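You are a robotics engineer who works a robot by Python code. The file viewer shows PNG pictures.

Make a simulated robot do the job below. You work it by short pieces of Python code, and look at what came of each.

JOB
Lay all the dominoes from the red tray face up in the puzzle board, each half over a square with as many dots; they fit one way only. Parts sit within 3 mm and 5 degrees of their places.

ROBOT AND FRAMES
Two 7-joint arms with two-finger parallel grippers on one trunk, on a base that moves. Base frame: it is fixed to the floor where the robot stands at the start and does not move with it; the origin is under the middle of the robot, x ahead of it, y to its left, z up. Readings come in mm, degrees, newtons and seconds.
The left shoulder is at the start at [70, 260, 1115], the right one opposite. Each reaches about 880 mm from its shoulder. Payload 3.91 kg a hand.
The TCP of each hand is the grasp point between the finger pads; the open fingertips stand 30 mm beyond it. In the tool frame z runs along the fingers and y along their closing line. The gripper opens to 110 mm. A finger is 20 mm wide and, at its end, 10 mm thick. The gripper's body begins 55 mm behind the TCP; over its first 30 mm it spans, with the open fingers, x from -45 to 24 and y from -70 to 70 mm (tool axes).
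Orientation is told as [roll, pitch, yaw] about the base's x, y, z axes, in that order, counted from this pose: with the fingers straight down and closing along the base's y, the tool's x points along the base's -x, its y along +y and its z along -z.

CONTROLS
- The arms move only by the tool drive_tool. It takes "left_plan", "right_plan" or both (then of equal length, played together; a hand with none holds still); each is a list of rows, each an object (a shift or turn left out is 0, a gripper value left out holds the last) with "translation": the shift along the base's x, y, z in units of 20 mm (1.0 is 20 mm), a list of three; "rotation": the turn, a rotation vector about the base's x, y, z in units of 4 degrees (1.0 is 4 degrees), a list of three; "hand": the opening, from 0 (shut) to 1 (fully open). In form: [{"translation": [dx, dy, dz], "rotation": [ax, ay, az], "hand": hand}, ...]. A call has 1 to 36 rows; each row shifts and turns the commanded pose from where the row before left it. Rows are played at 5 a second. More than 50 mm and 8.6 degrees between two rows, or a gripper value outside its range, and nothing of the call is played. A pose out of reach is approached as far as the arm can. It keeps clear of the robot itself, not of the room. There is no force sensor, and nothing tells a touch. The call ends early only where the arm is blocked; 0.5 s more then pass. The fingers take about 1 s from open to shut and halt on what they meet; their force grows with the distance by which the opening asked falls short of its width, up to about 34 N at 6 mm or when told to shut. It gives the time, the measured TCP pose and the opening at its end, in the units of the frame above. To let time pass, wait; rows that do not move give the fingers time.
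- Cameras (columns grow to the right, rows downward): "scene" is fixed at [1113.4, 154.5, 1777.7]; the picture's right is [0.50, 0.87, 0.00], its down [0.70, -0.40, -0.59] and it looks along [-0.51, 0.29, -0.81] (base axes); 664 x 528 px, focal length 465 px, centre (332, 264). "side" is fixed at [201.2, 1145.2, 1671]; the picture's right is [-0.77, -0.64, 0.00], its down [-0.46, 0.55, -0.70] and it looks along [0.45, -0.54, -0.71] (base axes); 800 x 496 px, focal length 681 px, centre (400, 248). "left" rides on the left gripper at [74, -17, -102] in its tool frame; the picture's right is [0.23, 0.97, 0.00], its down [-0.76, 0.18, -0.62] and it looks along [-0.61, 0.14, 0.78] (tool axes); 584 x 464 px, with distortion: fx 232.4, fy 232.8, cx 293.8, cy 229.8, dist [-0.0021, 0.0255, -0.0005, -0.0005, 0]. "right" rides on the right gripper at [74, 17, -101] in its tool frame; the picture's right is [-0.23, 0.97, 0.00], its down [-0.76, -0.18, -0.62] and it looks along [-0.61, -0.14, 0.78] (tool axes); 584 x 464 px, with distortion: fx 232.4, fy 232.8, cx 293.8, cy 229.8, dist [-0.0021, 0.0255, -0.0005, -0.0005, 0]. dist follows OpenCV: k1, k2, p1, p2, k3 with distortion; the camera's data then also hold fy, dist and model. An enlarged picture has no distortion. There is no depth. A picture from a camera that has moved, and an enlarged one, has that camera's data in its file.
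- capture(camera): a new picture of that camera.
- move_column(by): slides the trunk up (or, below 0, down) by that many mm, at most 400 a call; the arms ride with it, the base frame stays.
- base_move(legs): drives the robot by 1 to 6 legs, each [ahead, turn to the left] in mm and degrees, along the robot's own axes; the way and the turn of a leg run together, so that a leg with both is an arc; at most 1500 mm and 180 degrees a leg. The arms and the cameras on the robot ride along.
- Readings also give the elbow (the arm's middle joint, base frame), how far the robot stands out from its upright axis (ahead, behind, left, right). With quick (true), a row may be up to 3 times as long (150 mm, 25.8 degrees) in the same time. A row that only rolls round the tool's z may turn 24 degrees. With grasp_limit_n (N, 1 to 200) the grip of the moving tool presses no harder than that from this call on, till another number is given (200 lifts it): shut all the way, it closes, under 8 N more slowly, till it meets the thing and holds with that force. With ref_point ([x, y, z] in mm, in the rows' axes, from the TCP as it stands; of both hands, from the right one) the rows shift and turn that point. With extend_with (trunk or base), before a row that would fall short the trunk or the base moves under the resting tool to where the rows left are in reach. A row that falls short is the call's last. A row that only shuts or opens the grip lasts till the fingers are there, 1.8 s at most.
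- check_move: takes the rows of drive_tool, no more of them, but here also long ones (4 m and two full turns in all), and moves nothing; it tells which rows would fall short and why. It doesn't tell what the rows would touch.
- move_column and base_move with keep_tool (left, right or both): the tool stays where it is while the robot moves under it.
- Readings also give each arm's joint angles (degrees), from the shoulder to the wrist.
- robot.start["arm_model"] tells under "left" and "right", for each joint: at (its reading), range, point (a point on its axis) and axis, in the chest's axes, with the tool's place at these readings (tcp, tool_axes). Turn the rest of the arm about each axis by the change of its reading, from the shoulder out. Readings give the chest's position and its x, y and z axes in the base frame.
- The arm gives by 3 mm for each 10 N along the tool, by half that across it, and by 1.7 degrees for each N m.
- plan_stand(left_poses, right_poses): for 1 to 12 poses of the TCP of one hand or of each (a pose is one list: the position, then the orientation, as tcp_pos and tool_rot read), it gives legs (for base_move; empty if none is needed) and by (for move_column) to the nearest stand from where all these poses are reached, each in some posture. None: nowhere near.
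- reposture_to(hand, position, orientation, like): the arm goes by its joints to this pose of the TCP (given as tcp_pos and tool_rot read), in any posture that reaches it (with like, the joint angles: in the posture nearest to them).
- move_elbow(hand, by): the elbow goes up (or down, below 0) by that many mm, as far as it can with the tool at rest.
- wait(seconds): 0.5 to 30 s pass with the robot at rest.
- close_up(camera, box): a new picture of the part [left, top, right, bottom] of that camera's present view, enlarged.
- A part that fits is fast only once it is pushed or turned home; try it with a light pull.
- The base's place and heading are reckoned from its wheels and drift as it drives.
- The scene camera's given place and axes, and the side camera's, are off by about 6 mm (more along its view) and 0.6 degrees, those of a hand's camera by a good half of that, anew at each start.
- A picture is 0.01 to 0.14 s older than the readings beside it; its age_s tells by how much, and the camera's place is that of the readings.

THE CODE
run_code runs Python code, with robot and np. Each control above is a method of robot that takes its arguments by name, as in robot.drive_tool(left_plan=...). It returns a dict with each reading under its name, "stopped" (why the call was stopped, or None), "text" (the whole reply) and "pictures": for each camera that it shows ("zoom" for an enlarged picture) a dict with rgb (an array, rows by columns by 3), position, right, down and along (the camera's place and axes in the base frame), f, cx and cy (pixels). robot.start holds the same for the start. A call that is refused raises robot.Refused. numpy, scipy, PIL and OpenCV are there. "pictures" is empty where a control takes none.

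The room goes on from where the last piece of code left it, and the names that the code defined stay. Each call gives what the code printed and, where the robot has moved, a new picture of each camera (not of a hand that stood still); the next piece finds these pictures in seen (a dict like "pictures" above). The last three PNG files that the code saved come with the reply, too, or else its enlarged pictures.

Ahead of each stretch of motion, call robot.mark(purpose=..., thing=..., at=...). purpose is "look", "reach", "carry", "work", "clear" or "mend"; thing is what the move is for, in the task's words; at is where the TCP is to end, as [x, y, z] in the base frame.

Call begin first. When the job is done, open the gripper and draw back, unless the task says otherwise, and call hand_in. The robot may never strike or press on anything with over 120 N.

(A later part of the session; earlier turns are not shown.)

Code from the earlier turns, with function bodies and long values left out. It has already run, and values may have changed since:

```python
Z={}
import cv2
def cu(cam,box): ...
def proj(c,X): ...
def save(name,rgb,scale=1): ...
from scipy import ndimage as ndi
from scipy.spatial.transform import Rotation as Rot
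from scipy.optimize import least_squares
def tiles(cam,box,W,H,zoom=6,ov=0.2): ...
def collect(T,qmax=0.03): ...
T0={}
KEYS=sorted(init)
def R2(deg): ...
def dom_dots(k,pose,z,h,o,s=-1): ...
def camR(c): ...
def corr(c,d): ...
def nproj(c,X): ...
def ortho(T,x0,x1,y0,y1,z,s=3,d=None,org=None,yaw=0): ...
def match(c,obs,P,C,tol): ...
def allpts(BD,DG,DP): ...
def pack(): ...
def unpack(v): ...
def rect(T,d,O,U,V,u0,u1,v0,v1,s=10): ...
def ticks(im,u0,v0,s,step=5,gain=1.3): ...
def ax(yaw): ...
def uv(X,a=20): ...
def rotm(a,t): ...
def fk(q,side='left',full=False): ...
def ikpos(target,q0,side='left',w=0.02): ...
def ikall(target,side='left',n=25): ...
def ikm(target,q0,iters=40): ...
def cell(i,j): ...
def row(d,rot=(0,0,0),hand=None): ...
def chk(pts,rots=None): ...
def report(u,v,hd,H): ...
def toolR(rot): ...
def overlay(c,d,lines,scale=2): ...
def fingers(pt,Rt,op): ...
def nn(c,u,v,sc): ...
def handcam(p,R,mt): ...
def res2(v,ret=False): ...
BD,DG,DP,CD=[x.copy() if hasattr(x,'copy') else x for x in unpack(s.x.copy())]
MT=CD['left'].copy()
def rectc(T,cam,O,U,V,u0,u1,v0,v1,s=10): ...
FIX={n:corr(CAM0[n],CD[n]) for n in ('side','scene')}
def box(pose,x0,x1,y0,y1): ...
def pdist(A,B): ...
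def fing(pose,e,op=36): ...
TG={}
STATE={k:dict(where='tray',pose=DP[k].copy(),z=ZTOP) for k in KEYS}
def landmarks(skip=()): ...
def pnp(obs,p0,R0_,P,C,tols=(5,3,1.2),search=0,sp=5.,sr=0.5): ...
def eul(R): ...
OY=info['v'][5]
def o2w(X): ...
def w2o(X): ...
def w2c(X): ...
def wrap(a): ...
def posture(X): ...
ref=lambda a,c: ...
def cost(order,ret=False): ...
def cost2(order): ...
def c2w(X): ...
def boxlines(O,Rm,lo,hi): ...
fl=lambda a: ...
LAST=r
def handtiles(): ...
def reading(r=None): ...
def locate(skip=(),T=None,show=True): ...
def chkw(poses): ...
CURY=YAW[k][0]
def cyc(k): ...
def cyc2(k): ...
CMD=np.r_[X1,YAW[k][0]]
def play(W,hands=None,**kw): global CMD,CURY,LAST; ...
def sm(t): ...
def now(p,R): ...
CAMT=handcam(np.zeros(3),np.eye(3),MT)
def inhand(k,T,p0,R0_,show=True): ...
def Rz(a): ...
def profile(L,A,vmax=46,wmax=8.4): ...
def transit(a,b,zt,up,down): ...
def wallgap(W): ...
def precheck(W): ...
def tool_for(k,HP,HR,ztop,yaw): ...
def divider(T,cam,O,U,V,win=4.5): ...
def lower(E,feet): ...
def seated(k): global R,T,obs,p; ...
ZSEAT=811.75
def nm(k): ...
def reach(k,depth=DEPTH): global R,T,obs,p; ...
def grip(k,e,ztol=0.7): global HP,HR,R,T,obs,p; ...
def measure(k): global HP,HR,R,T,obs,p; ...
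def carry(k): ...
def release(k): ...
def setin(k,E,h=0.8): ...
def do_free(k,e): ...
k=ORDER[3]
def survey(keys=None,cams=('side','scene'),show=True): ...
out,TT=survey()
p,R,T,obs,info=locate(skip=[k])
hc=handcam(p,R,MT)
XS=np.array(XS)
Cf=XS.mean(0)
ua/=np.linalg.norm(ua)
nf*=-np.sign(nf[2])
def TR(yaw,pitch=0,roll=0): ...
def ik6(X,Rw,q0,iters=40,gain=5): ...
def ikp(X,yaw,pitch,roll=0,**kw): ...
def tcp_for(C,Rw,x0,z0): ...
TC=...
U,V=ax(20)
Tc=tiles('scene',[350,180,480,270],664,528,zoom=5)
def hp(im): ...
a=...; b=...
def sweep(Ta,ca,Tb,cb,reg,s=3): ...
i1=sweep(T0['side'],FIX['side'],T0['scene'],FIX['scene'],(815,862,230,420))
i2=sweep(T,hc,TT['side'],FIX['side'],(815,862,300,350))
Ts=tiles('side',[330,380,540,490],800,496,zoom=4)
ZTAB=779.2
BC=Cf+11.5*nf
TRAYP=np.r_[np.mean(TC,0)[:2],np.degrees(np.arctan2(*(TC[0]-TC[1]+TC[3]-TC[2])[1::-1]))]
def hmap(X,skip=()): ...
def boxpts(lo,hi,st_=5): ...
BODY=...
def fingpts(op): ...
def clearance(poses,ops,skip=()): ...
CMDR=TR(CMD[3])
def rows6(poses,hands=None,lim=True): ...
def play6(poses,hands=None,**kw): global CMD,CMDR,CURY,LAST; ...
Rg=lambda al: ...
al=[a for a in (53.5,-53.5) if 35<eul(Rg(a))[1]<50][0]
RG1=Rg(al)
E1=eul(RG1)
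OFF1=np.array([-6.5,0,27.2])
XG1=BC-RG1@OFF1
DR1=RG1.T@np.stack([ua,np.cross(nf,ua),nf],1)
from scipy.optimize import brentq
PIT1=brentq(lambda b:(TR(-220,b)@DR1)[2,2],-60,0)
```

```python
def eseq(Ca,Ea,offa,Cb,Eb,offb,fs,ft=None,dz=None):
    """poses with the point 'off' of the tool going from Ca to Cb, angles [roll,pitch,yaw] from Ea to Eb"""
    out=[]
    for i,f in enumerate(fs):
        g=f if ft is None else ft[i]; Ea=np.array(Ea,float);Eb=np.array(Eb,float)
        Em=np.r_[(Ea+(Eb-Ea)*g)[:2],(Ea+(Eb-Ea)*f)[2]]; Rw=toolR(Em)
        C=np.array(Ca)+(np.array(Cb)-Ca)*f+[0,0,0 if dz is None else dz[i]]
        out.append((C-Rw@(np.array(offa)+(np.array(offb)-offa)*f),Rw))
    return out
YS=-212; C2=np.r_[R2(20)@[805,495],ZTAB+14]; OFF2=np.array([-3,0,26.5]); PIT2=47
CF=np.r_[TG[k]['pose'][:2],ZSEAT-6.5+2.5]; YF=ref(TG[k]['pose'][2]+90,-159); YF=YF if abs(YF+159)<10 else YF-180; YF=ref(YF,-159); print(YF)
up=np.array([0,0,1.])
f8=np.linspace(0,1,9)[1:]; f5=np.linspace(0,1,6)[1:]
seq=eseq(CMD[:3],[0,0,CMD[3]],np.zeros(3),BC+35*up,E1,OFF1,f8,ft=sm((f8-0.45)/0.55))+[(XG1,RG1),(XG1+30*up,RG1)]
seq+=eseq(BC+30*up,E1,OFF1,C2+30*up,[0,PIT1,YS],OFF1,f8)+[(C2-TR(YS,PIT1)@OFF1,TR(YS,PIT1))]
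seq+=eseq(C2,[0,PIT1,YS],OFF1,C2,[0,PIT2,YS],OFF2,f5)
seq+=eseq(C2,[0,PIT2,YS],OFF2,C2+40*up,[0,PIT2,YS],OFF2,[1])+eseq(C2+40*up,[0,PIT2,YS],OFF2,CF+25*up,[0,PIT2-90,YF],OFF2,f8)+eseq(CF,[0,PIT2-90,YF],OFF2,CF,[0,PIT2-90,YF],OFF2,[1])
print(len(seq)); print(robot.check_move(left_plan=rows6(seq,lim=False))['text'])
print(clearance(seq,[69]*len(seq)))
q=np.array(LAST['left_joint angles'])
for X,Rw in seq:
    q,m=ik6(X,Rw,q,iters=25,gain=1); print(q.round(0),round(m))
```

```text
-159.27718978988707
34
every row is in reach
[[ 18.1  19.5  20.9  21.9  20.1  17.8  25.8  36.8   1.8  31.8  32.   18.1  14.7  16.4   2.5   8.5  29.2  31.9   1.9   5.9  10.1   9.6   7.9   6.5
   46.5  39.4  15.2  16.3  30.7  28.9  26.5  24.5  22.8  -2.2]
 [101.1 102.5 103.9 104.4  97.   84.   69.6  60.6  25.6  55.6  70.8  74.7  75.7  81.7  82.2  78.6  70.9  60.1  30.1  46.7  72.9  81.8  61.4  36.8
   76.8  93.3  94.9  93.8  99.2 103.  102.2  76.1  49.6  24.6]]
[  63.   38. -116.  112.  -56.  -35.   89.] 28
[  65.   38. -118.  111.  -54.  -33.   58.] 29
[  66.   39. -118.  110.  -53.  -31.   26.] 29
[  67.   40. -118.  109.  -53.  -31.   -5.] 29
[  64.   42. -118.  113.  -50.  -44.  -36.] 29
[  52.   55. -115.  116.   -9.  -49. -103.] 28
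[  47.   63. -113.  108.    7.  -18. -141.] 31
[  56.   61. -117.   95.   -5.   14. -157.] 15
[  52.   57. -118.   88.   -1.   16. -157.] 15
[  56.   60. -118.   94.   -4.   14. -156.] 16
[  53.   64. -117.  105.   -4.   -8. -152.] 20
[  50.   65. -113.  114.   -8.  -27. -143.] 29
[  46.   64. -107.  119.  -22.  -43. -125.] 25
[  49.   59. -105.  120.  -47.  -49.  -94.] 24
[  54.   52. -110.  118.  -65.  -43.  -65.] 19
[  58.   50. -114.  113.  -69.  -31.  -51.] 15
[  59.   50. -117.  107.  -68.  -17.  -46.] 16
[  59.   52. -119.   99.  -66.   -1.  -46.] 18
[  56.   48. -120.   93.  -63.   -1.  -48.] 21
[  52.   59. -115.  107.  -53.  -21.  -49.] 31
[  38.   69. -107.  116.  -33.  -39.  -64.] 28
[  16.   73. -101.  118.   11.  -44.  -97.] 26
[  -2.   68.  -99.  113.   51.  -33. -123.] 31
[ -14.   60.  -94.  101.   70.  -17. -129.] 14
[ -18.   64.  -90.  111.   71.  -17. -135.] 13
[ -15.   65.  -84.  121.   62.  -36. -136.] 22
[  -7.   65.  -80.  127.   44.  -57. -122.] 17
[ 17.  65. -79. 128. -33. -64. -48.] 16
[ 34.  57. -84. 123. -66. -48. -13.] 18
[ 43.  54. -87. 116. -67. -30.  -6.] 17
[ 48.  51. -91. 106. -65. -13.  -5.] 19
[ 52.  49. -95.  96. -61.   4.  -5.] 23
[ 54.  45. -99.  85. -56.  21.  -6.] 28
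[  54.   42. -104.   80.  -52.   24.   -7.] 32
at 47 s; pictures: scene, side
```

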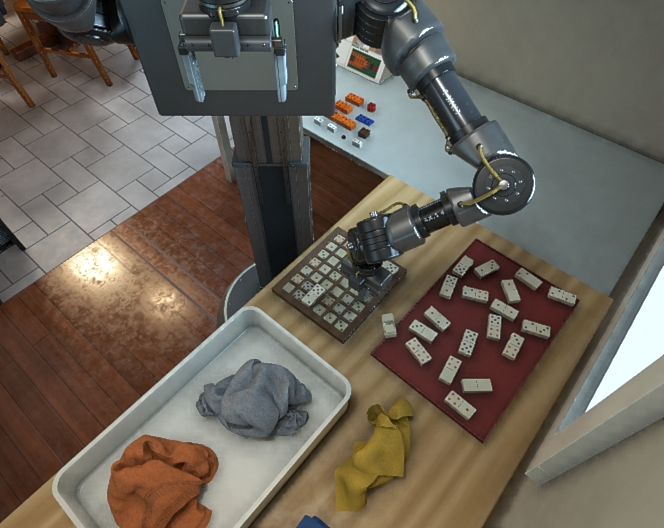

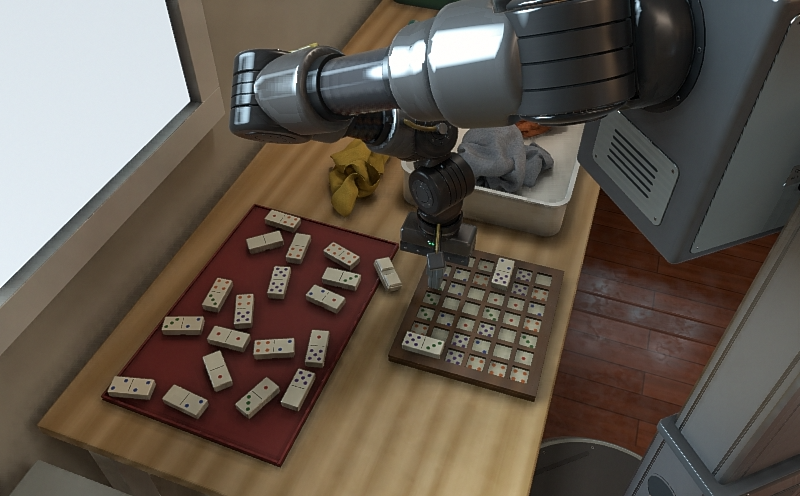

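```python
def resample(dense,vmax=40,wmax=8.2,ease=True,nmax=36):
    Xs=np.array([x for x,_ in dense]); Rs=Rot.from_matrix(np.array([r for _,r in dense]))
    c=np.maximum(np.linalg.norm(np.diff(Xs,axis=0),axis=1)/vmax,np.degrees((Rs[1:]*Rs[:-1].inv()).magnitude())/wmax)+1e-9
    s_=np.r_[0,np.cumsum(c)]
    for n in range(3,60):
        w=np.ones(n); w[:2]=[0.3,0.7]; w[-2:]=np.minimum(w[-2:],[0.6,0.2])
        if w.sum()>=s_[-1]: break
    t=np.minimum(np.cumsum(w)/w.sum()*s_[-1],s_[-1])
    from scipy.spatial.transform import Slerp
    Rr_=Slerp(s_,Rs)(t).as_matrix(); assert n<=nmax,n
    return [(np.array([np.interp(x,s_,Xs[:,i]) for i in range(3)]),r) for x,r in zip(t,Rr_)]
def check6(poses,ops,skip=()):
    t=robot.check_move(left_plan=rows6(poses))['text']; assert 'every row is in reach' in t,t
    c=clearance(poses,ops,skip); print('clearance',c.min(1)); return c
OFF2=np.array([3,0,26.5]); ff=np.linspace(0,1,201)
pre=BC-22*nf
dense=eseq(CMD[:3],[0,0,CMD[3]],np.zeros(3),pre,E1,OFF1,ff,ft=sm((ff-0.45)/0.55),dz=22*np.sin(np.pi*ff)**0.8)
seq=resample(dense,wmax=8.45); c=check6(seq,[70]*len(seq)); print(len(seq),c)
assert c[0].min()>12 and c[1].min()>20
robot.mark(purpose='mend',thing='fallen domino 3-3',at=fl(w2o(XG1)))
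r=play6(seq,[70]*len(seq))
p,R,T,obs,info=locate(); print('true-cmd',p-CMD[:3],np.degrees(Rot.from_matrix(R@CMDR.T).as_rotvec()))
save('a.png',T[-1]['rgb'])
```

```text
clearance [15.9 46.7]
31 [[ 18.2  20.4  23.1  25.4  27.5  29.4  31.1  32.6  33.9  35.   35.9  36.6  37.1  37.3  37.1  36.3  35.1  33.6  31.9  29.9  27.8  25.6  23.3  20.9
   18.4  15.9  17.7  21.4  26.3  24.   22.9]
 [101.2 103.4 106.1 108.4 110.5 112.4 114.1 115.6 116.9 118.  118.9 119.6 120.1 120.3 119.7 118.2 115.7 112.5 108.5 103.8  98.4  92.5  86.2  82.2
   75.9  69.6  63.7  61.8  59.5  49.5  46.7]]
t 53.7 rows 31 open 70.1 q [59, 58, -126, 93, 2, 14, -154] chest z 1377.6 read-cmd [ 0.6 -0.2  0.4] [-0.21  0.16 -0.09]
hand [714.36 557.67 839.27] [-14.58  41.39  52.49] vs reading [-1.2   0.71 -0.41  0.19  0.07 -0.09] n 18 of 18 rms 0.045 sd [0.07 0.08 0.09]
true-cmd [-0.58  0.46 -0.06] [-0.02  0.23 -0.18]
at 54 s; pictures: scene, left, side, a.png
```

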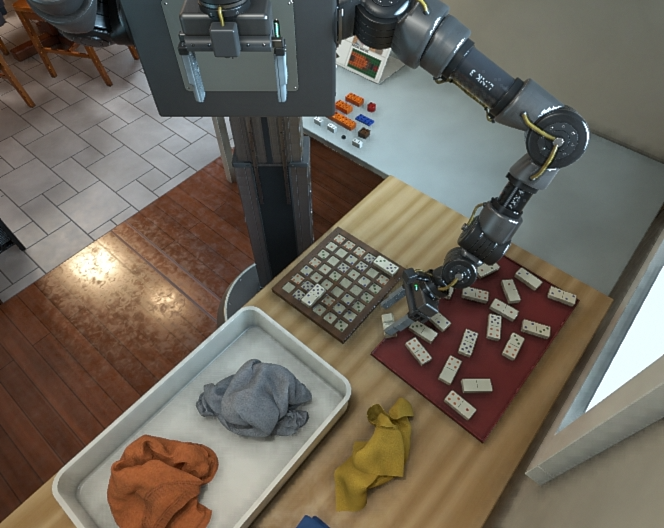

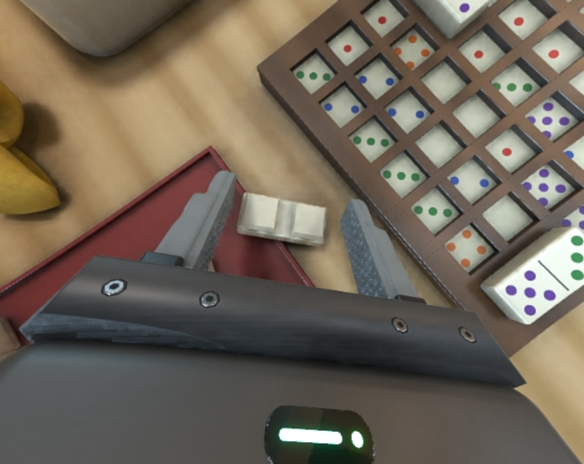

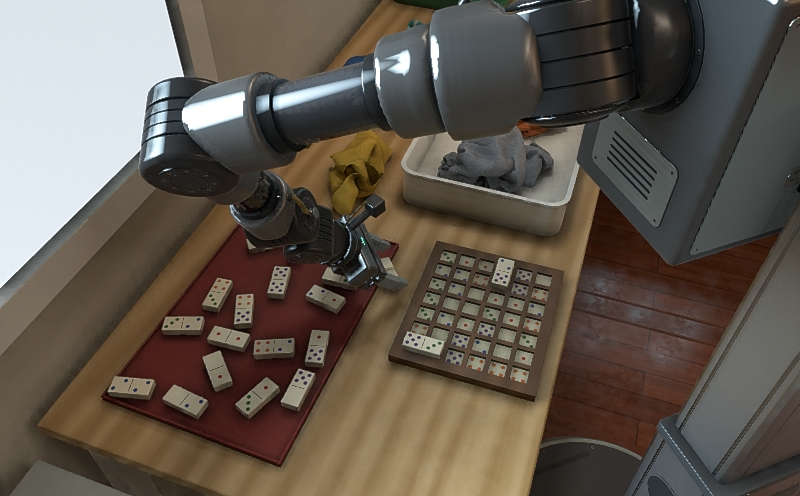

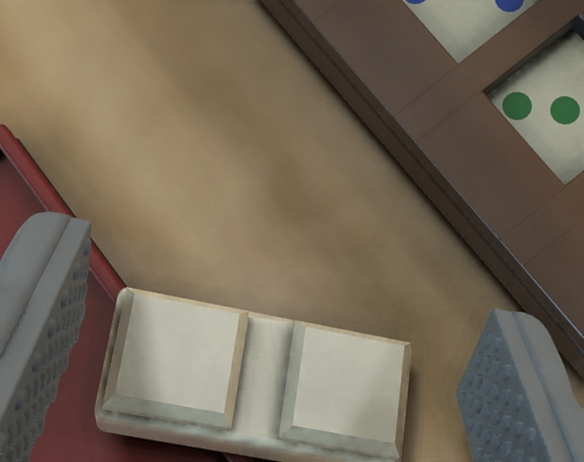

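```python
def domlines(C,Rd):
    Ls=boxlines(C,Rd,[-31,-14,-6.5],[31,14,6.5])
    for sx in (-17,17): Ls.append([C+Rd@[sx+a,b,-11.5] for a,b in ((-10.3,-10.3),(10.3,-10.3),(10.3,10.3),(-10.3,10.3),(-10.3,-10.3))])
    return Ls
DRW=np.stack([ua,np.cross(nf,ua),nf],1)
g=cu('left',[215,160,365,270]); hc=handcam(p,R,MT)
pred=proj(dict(g,**hc),XS); save('a.png',overlay(dict(g,**hc),np.zeros(6),domlines(BC,DRW),2))
bias=p-CMD[:3]
a=CMD[:3].copy(); b=XG1-bias
seq=[(a+(b-a)*f,RG1) for f in (0.15,0.45,0.75,0.93,1)]
r=play6(seq,[70]*5)
p,R,T,obs,info=locate(); print('body centre in tool',R.T@(BC-p),'want',OFF1)
g=cu('left',[215,160,365,270]); save('b.png',overlay(dict(g,**handcam(p,R,MT)),np.zeros(6),domlines(BC,DRW),2))
```

```text
t 55.2 rows 5 open 70.1 q [56, 55, -125, 88, 4, 16, -154] chest z 1377.6 read-cmd [-0.6 -0.4  0.4] [-0.21  0.16 -0.09]
hand [720.89 558.82 817.99] [-14.59  41.39  52.49] vs reading [ 0.32  0.61 -0.59  0.18  0.06 -0.08] n 12 of 12 rms 0.036 sd [0.1  0.1  0.15]
body centre in tool [-6.51  0.22 26.93] want [-6.5  0.  27.2]
at 55 s; pictures: scene, left, side, a.png, b.png
```

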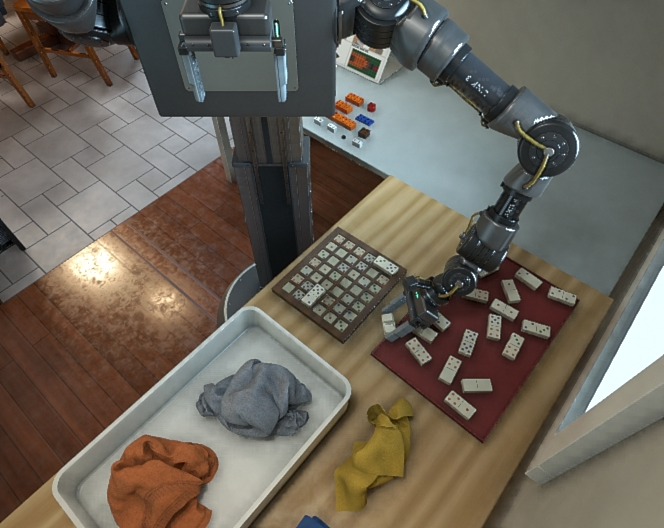

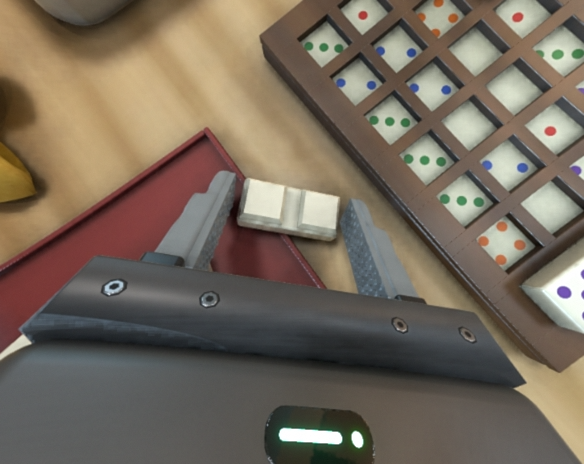

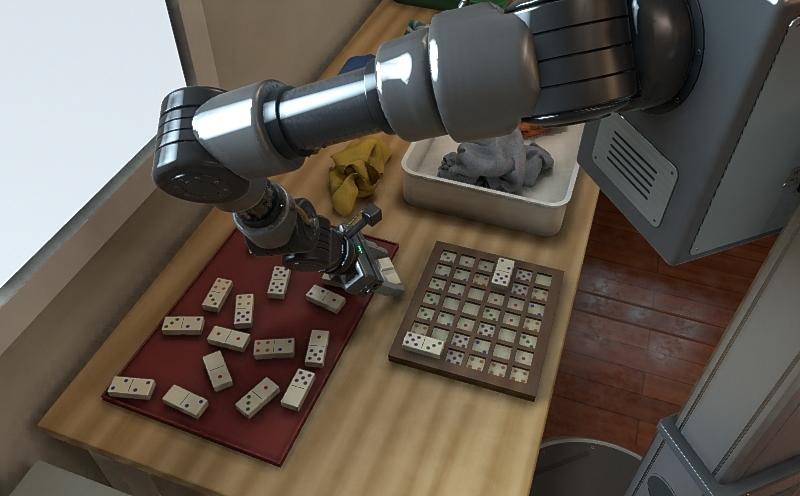

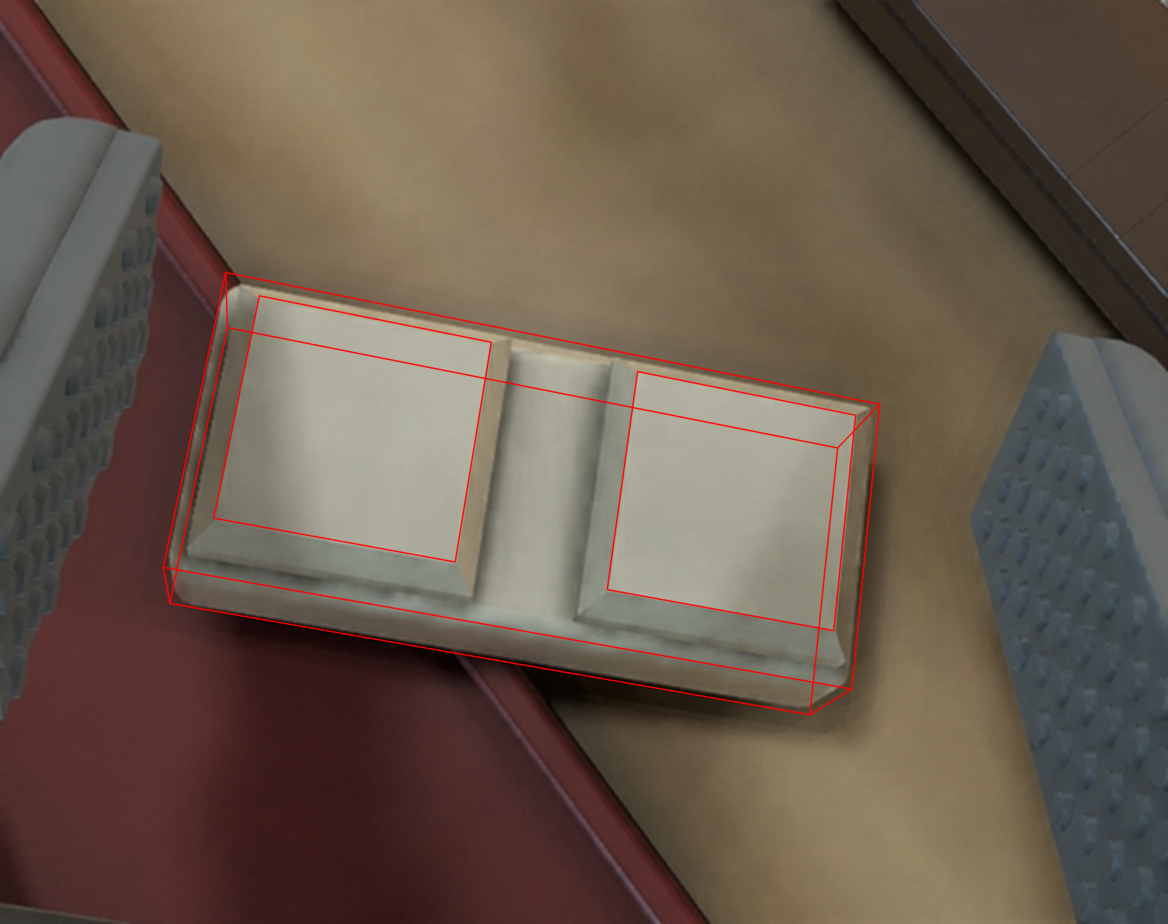

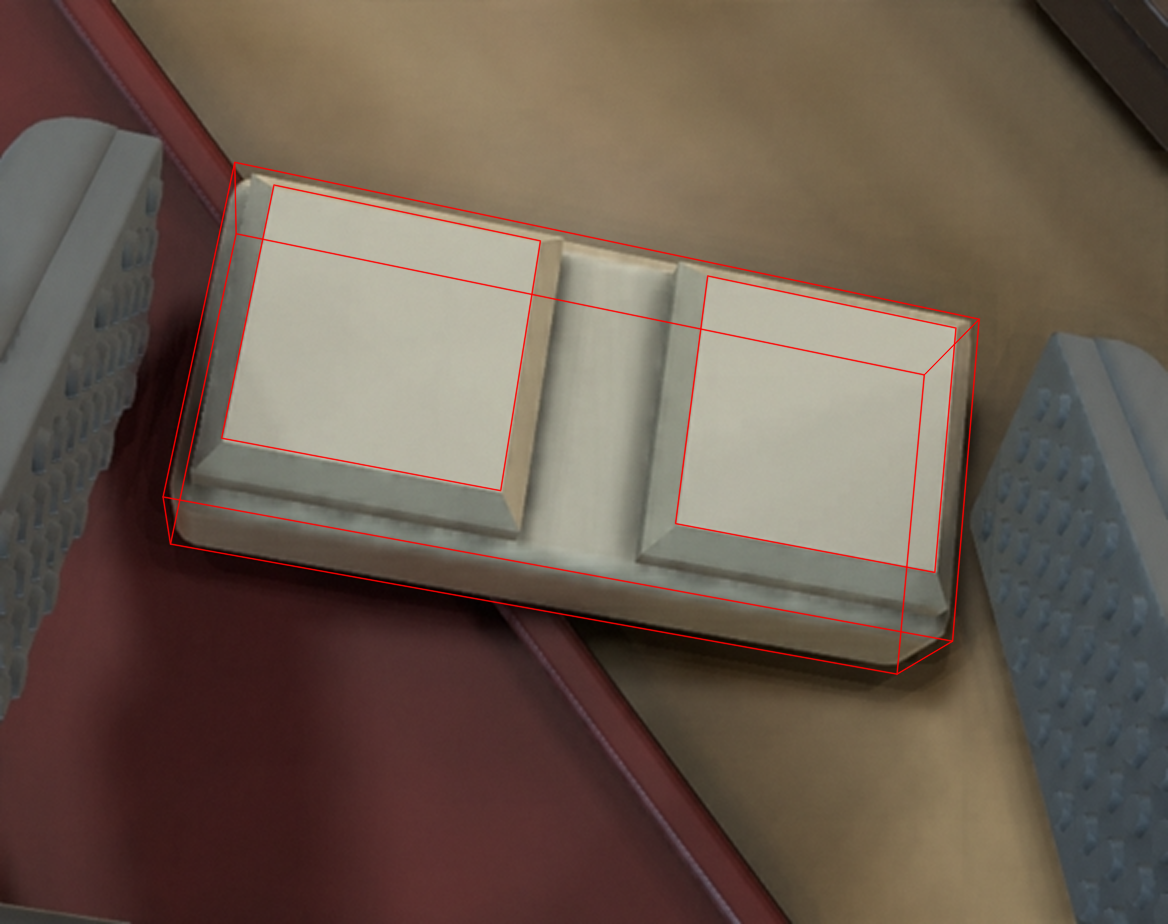

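```python
H1P=R.T@(BC-p); H1R=R.T@DRW
r=play6([(CMD[:3],CMDR)],[0],grasp_limit_n=16)
g=cu('left',[215,160,365,270]); save('a.png',overlay(dict(g,**CAMT),np.zeros(6),domlines(H1P*[1,0,1],H1R),2))
```

```text
t 56.4 rows 1 open 61.3 q [56, 55, -125, 88, 4, 16, -154] chest z 1377.7 read-cmd [-0.1 -0.7  0.5] [-0.21  0.16 -0.09]
at 56 s; pictures: scene, left, side, a.png
```

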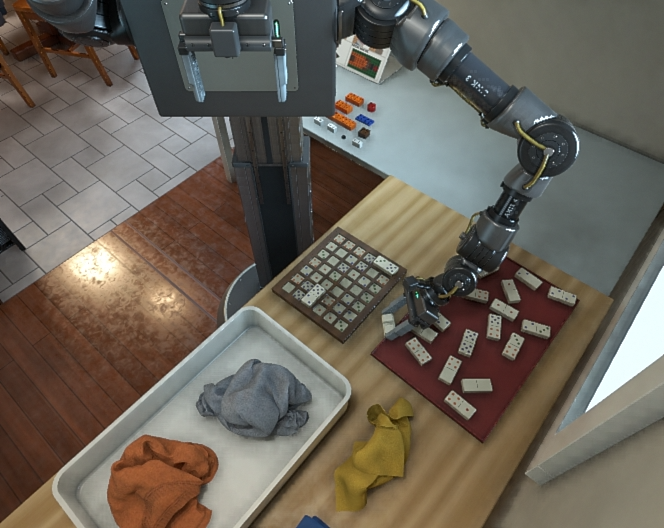

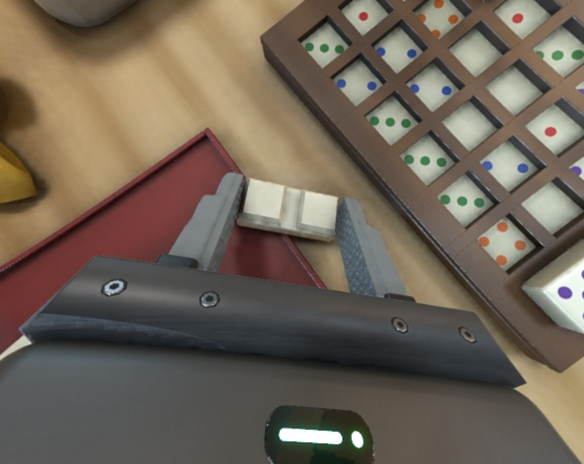

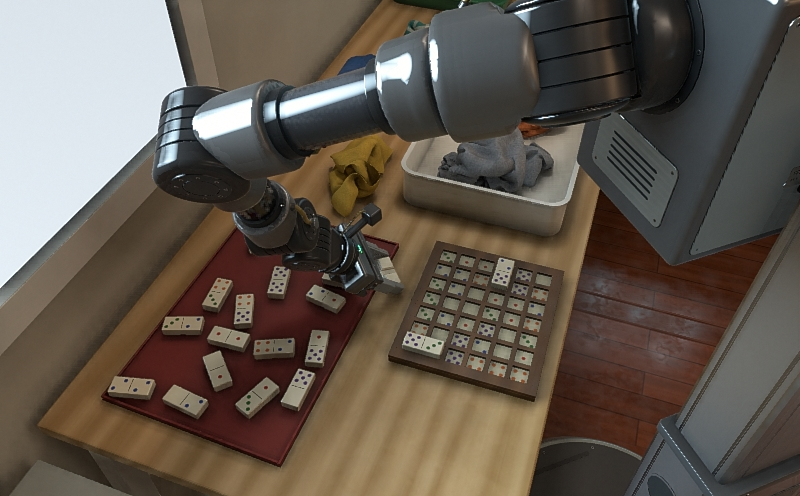

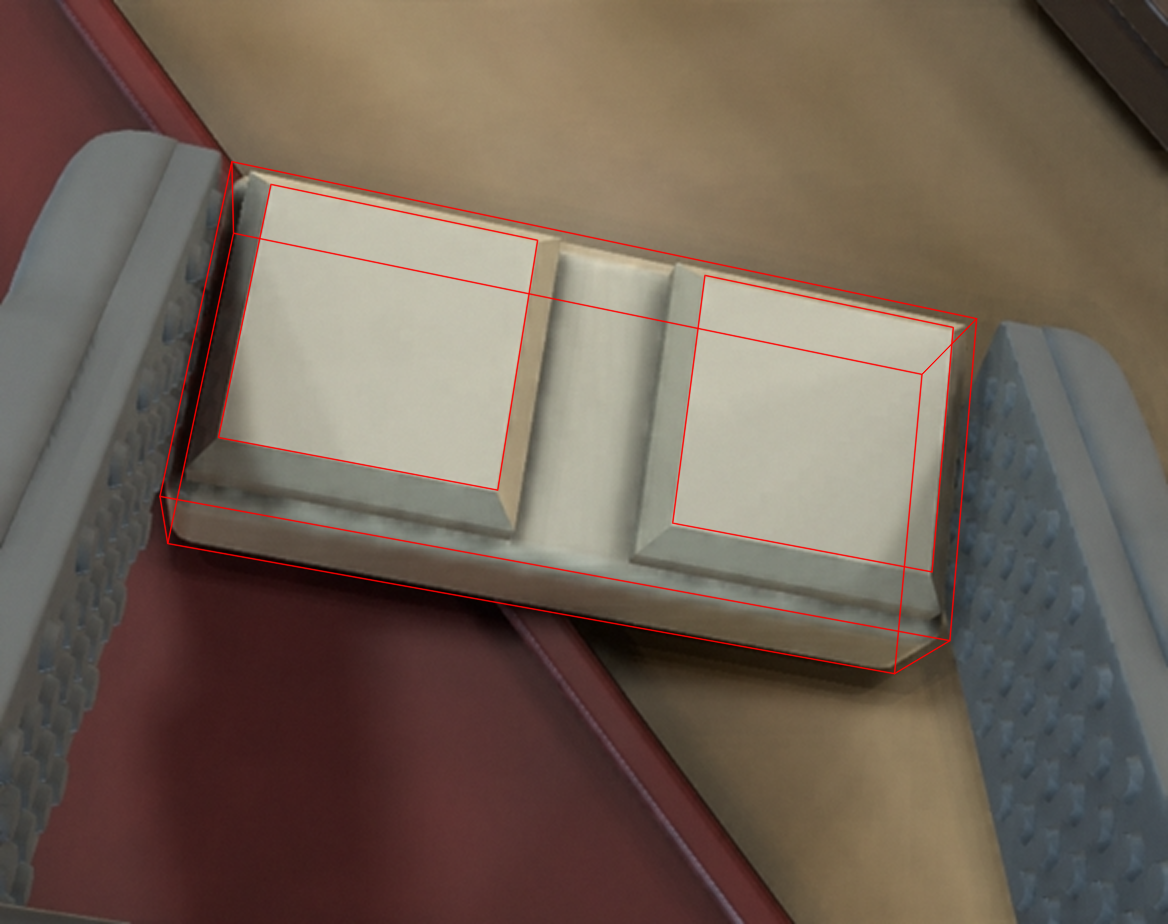

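```python
H1P=H1P*[1,0,1]; PIT1=brentq(lambda b:(TR(YS,b)@H1R)[2,2],-60,0); print(PIT1)
def arcpath(Ca,Ea,offa,Cb,Eb,offb,zt,t0=0.07,t1=0.93,rise=0.2):
    t=np.linspace(0,1,301); f=sm((t-t0)/(t1-t0)); base=Ca[2]+(Cb[2]-Ca[2])*f
    ez=lambda x:1-(1-np.clip(x,0,1))**2
    z=np.minimum(Ca[2]+(zt-Ca[2])*ez(t/rise),Cb[2]+(zt-Cb[2])*ez((1-t)/rise))
    return eseq(Ca,Ea,offa,Cb,Eb,offb,f,dz=z-base)
def curE(): E_=eul(CMDR); E_[2]=CURY; return E_
def heldclear(poses,hp,hr):
    B=boxpts([-31,-14,-11.5],[31,14,6.5],4)@hr.T+hp
    return np.array([((B@Rw.T+X)[:,2]-hmap(B@Rw.T+X)).min() for X,Rw in poses]).round(1)
Ca=CMD[:3]+CMDR@H1P
seq=resample(arcpath(Ca,curE(),H1P,C2+4*up,[0,PIT1,YS],H1P,846),vmax=30,wmax=7.5)
c=check6(seq,[62]*len(seq)); print(c); hcl=heldclear(seq,H1P,H1R); print(hcl)
assert hcl[3:-3].min()>12 and c[1].min()>15
robot.mark(purpose='mend',thing='fallen domino 3-3',at=fl(w2o(seq[-1][0]-4*up)))
r=play6(seq)
p,R,T,obs,info=locate(); print('true-cmd',p-CMD[:3],np.degrees(Rot.from_matrix(R@CMDR.T).as_rotvec()))
g=cu('left',[215,160,365,270]); save('a.png',overlay(dict(g,**CAMT),np.zeros(6),domlines(H1P,H1R),2))
```

```text
-36.344503233156374
clearance [ 5.7 34.3]
[[ 11.2  31.4  53.2  54.3  54.6  55.   41.2  38.7  37.5  38.3  39.2  35.6  25.   24.5  33.5  36.7  49.8  55.1  52.6  28.8  11.5   5.7]
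 [ 34.3  54.4  84.3  88.3 101.  102.   95.3  94.2  99.2 102.1 104.4 104.8 104.3 103.4 101.6  97.9  91.4  87.1  85.2  57.3  40.1  34.3]]
[ 7.2 27.3 49.4 49.5 48.5 48.7 48.3 48.  47.8 37.4 31.3 28.8 29.1 29.6 31.6 35.4 50.7 51.5 50.1 26.9  9.7  3.9]
t 61.3 rows 22 open 61.1 q [58, 48, -123, 95, -62, 0, -46] chest z 1377.8 read-cmd [-0.3 -2.4  1.9] [ 0.06 -0.21 -0.19]
hand [605.01 728.61 815.53] [ -0.27 -36.31 148.04] vs reading [ 0.17  1.75 -1.35  0.1   0.07  0.07] n 6 of 6 rms 0.010 sd [0.13 0.34 0.42]
true-cmd [-0.12 -0.62  0.5 ] [ 0.16 -0.14 -0.12]
at 61 s; pictures: scene, left, side, a.png
```

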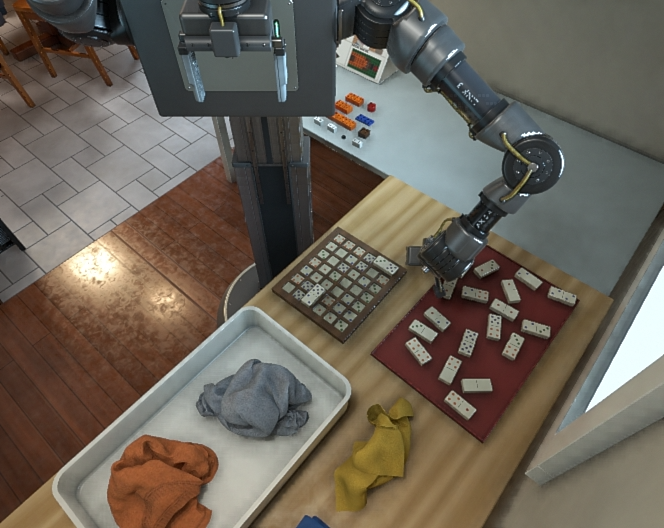

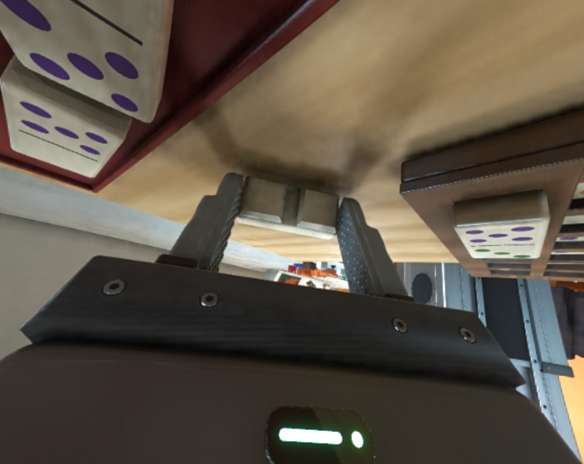

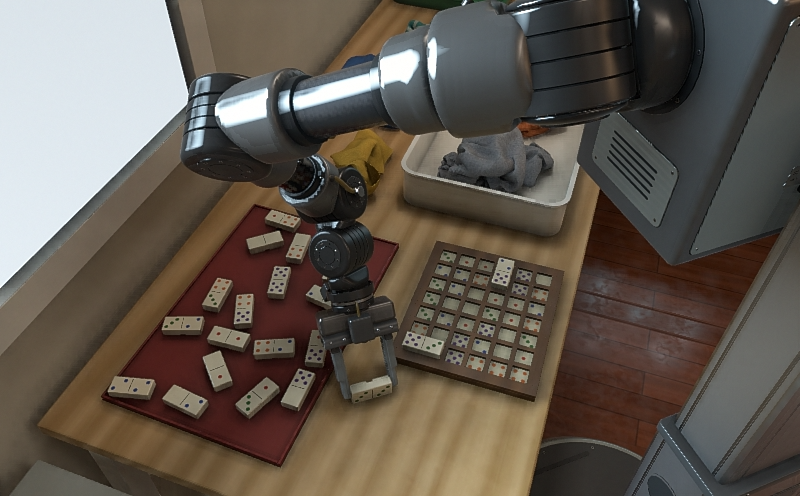

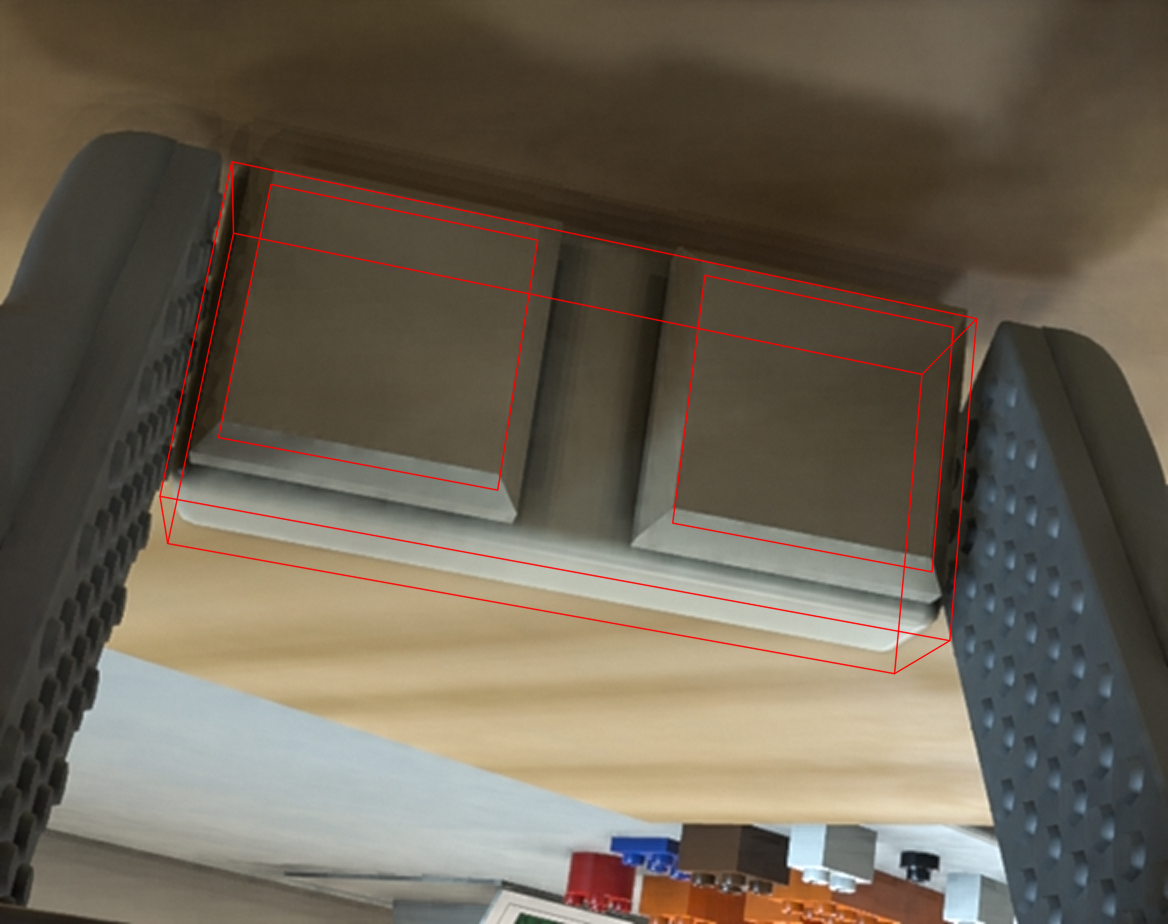

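```python
def facefit(k,views,C0,Rd0,extra=None,show=True):
    """pose (body centre, axes) of a domino from its dots in fixed or hand views: views = [(tiles,cam)]"""
    P,C=dom_dots(k,np.zeros(3),6.5,DG[1],DG[2],s=1); v=np.zeros(6); OB=[collect(t,0.05) for t,_ in views]
    pose=lambda v:(C0+v[:3],Rot.from_rotvec(np.radians(v[3:])).as_matrix()@Rd0)
    for tol in (4,2,1):
        c,Rd=pose(v); ob=[]
        for (t,cam),o in zip(views,OB):
            xy,z=nproj(cam,P@Rd.T+c)
            for x in o:
                d=np.linalg.norm(xy-x[:2],axis=1)*z+100*(C!=x[2])
                if d.min()<tol: ob.append((cam,P[d.argmin()],x[:2],0.04))
        if extra: ob+=extra
        def f(v):
            c,Rd=pose(v); r=[]
            for cam,m,o,sg in ob:
                xy,z=nproj(cam,Rd@m+c); r.append((xy[0]-o)*z[0]/sg)
            return np.r_[np.ravel(r),v/[2,2,2,4,4,4]]
        s=least_squares(f,v); v=s.x
    if show: print('facefit change',v,'n',len(ob),'chi',np.sqrt(np.mean(s.fun**2)).round(2),'sd',np.sqrt(np.diag(np.linalg.inv(s.jac.T@s.jac))))
    return pose(v)
hc=handcam(p,R,MT); sv=cu('side',[310,350,443,432])
cor=[(272,168),(539,224),(499,474),(222,423),(706,259),(952,310),(931,557),(674,507)]
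FT=np.array([[sx+a,b,-11.5] for sx in (-17,17) for a,b in ((-10.3,-10.3),(10.3,-10.3),(10.3,10.3),(-10.3,10.3))])
pp=proj(dict(g,**CAMT),FT@H1R.T+H1P)*2
ex=[(hc,FT[np.linalg.norm(pp-c_,axis=1).argmin()],nn(g,*c_,2),0.15) for c_ in cor]
Cn,Rn=facefit(k,[([sv],FIX['side'])],p+R@H1P,R@H1R,ex)
print('centre above its standing height',Cn[2]-ZTAB-14,'face normal',Rn[:,2],'long',Rn[:,0],'in tool',R.T@(Cn-p),H1P)
save('a.png',overlay(sv,CD['side'],domlines(Cn,Rn)[:12],2))
```

```text
facefit change [-0.26  0.06 -1.43 -0.08 -0.17  0.22] n 14 chi 0.75 sd [0.03 0.03 0.05 0.13 0.16 0.08]
centre above its standing height 3.0650727206754027 face normal [-0.85  0.53 -0.  ] long [0.53 0.85 0.01] in tool [-5.87  0.09 28.23] [-6.51  0.   26.93]
at 61 s; pictures: a.png
```

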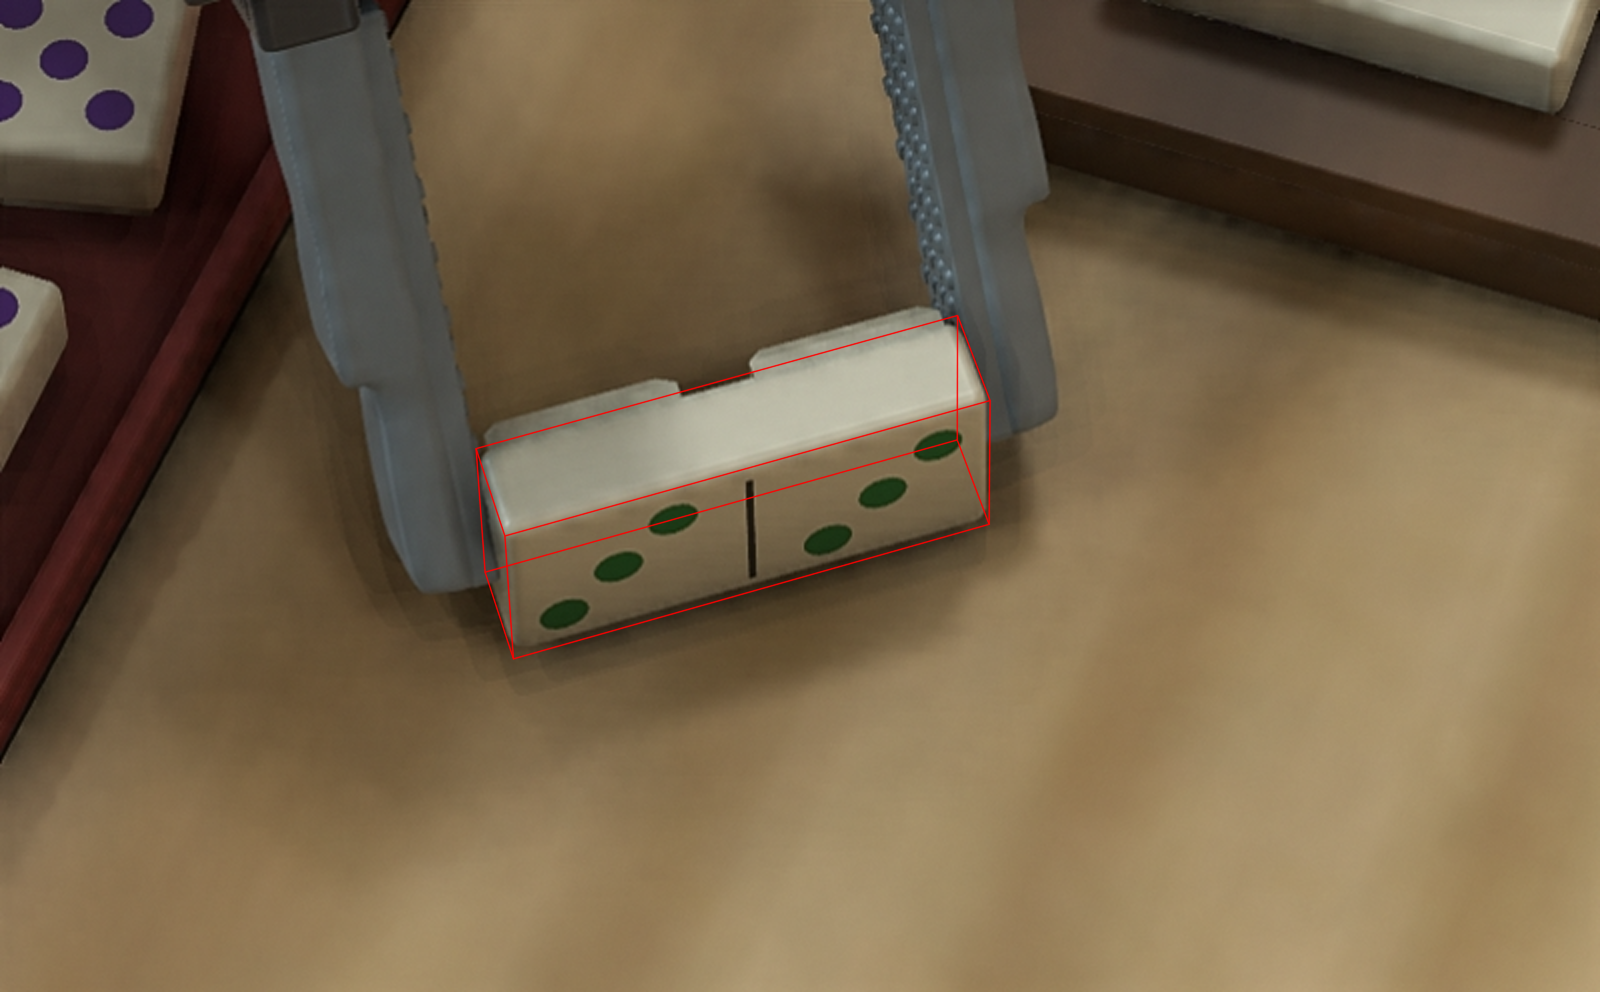

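```python
a=CMD[:3].copy(); b=a-[0,0,2.9]
r=play6([(a+(b-a)*f,CMDR) for f in (0.5,0.9,1)]+[(b,CMDR)],[None,None,None,71])
sv=cu('side',[310,350,443,432]); sc2=cu('scene',[390,235,470,300])
Cn,Rn=facefit(k,[([sv],FIX['side'])],Cn-[0,0,3],Rn); print(Cn,Cn[2]-ZTAB-14,Rn[:,2],Rn[:,0])
save('a.png',overlay(sv,CD['side'],domlines(Cn,Rn)[:12],1.5))
```

```text
t 63.0 rows 4 open 71.1 q [58, 48, -123, 94, -61, 0, -47] chest z 1377.8 read-cmd [-0.5 -0.6  1. ] [ 0.06 -0.21 -0.19]
facefit change [ 0.57  0.39  0.25 -0.08  0.63 -0.24] n 6 chi 0.25 sd [0.31 0.33 0.72 0.18 0.18 0.12]
[587.4  740.39 793.52] 0.3153956043984181 [-0.85  0.53  0.  ] [0.53 0.85 0.  ]
at 63 s; pictures: scene, left, side, a.png
```

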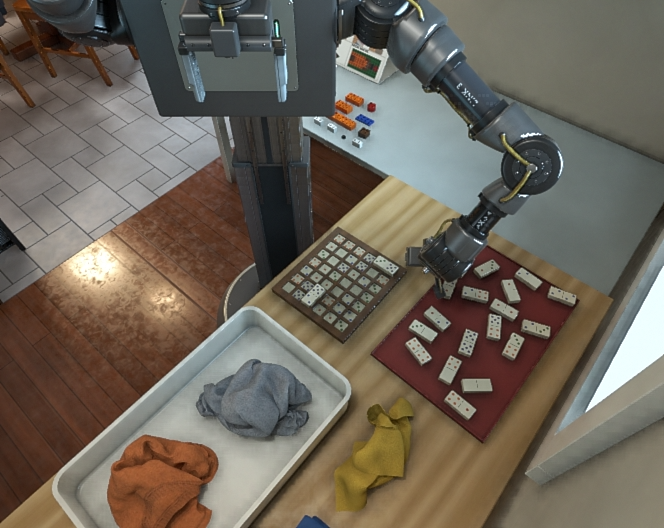

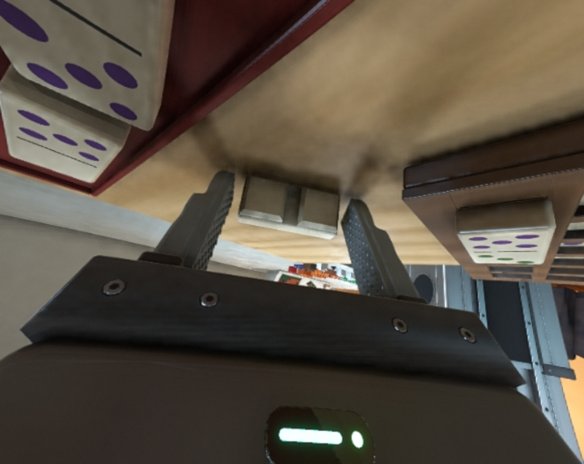

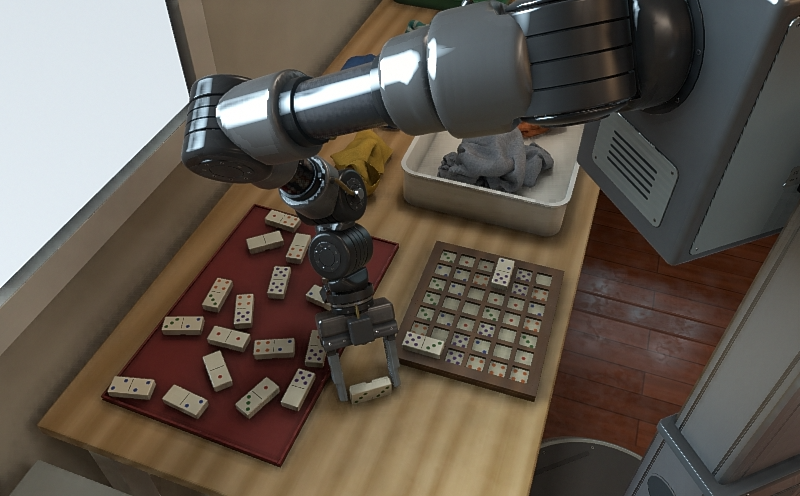

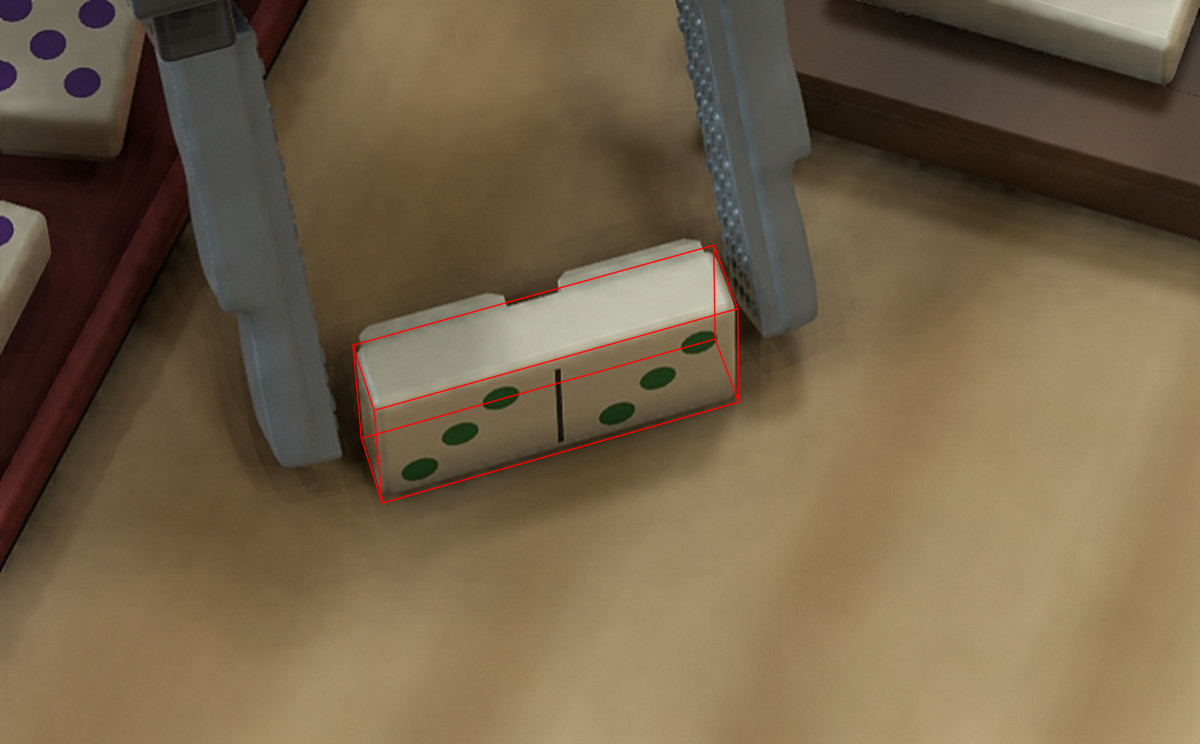

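```python
rayd=Cn-FIX['side']['position']; Cn=Cn+rayd*((ZTAB+14-Cn[2])/rayd[2]); YS2=ref(np.degrees(np.arctan2(Rn[1,2],Rn[0,2])),YS); print(Cn,YS2)
OFF2=np.array([2.5,0,25.5]); Ca=CMD[:3]+CMDR@H1P
dense=eseq(Ca,curE(),H1P,Cn+[0,0,0.6],[0,PIT2,YS2],OFF2,ff,dz=7*np.sin(np.pi*ff))
seq=resample(dense,vmax=30,wmax=6.5); c=check6(seq,[78]*len(seq)); print(c)
robot.mark(purpose='mend',thing='fallen domino 3-3',at=fl(w2o(seq[-1][0])))
r=play6(seq,[78]*(len(seq)-3)+[71]*3)
p,R,T,obs,info=locate(); print('true-cmd',p-CMD[:3],np.degrees(Rot.from_matrix(R@CMDR.T).as_rotvec()))
g=cu('left',[215,150,365,270]); Cn,Rn=facefit(k,[([g],handcam(p,R,MT))],Cn,Rn); print('in tool',R.T@(Cn-p),Cn)
save('a.png',overlay(dict(g,**handcam(p,R,MT)),np.zeros(6),domlines(Cn,Rn)[:12],1.5))
```

```text
[587.54 740.24 793.2 ] -212.29039777237153
clearance [ 2.4 32.7]
[[ 3.8  5.9  8.9 11.6 14.1 16.3 18.  17.2 16.  14.3 12.2  9.9  7.3  4.6  2.9  2.4]
 [37.2 42.  46.2 53.5 73.  78.  88.2 96.1 89.7 82.1 73.4 63.6 53.1 41.9 35.  32.7]]
t 66.6 rows 16 open 71.1 q [-4, 58, -110, 100, 77, -20, -127] chest z 1378.7 read-cmd [ 0.4 -1.8 -0.9] [ 0.17 -0.11  0.24]
hand [570.3  751.18 809.42] [  0.03  46.88 147.76] vs reading [-0.43  1.84  0.94 -0.13  0.22 -0.21] n 17 of 18 rms 0.008 sd [0.06 0.07 0.07]
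true-cmd [-0.04  0.07  0.06] [0.05 0.11 0.04]
facefit change [-0.02  0.03 -0.01 -0.02 -0.01  0.02] n 1 chi 0.01 sd [0.93 0.7  1.94 3.8  3.9  3.73]
in tool [ 2.09  0.03 25.98] [587.52 740.27 793.19]
at 67 s; pictures: scene, left, side, a.png
```

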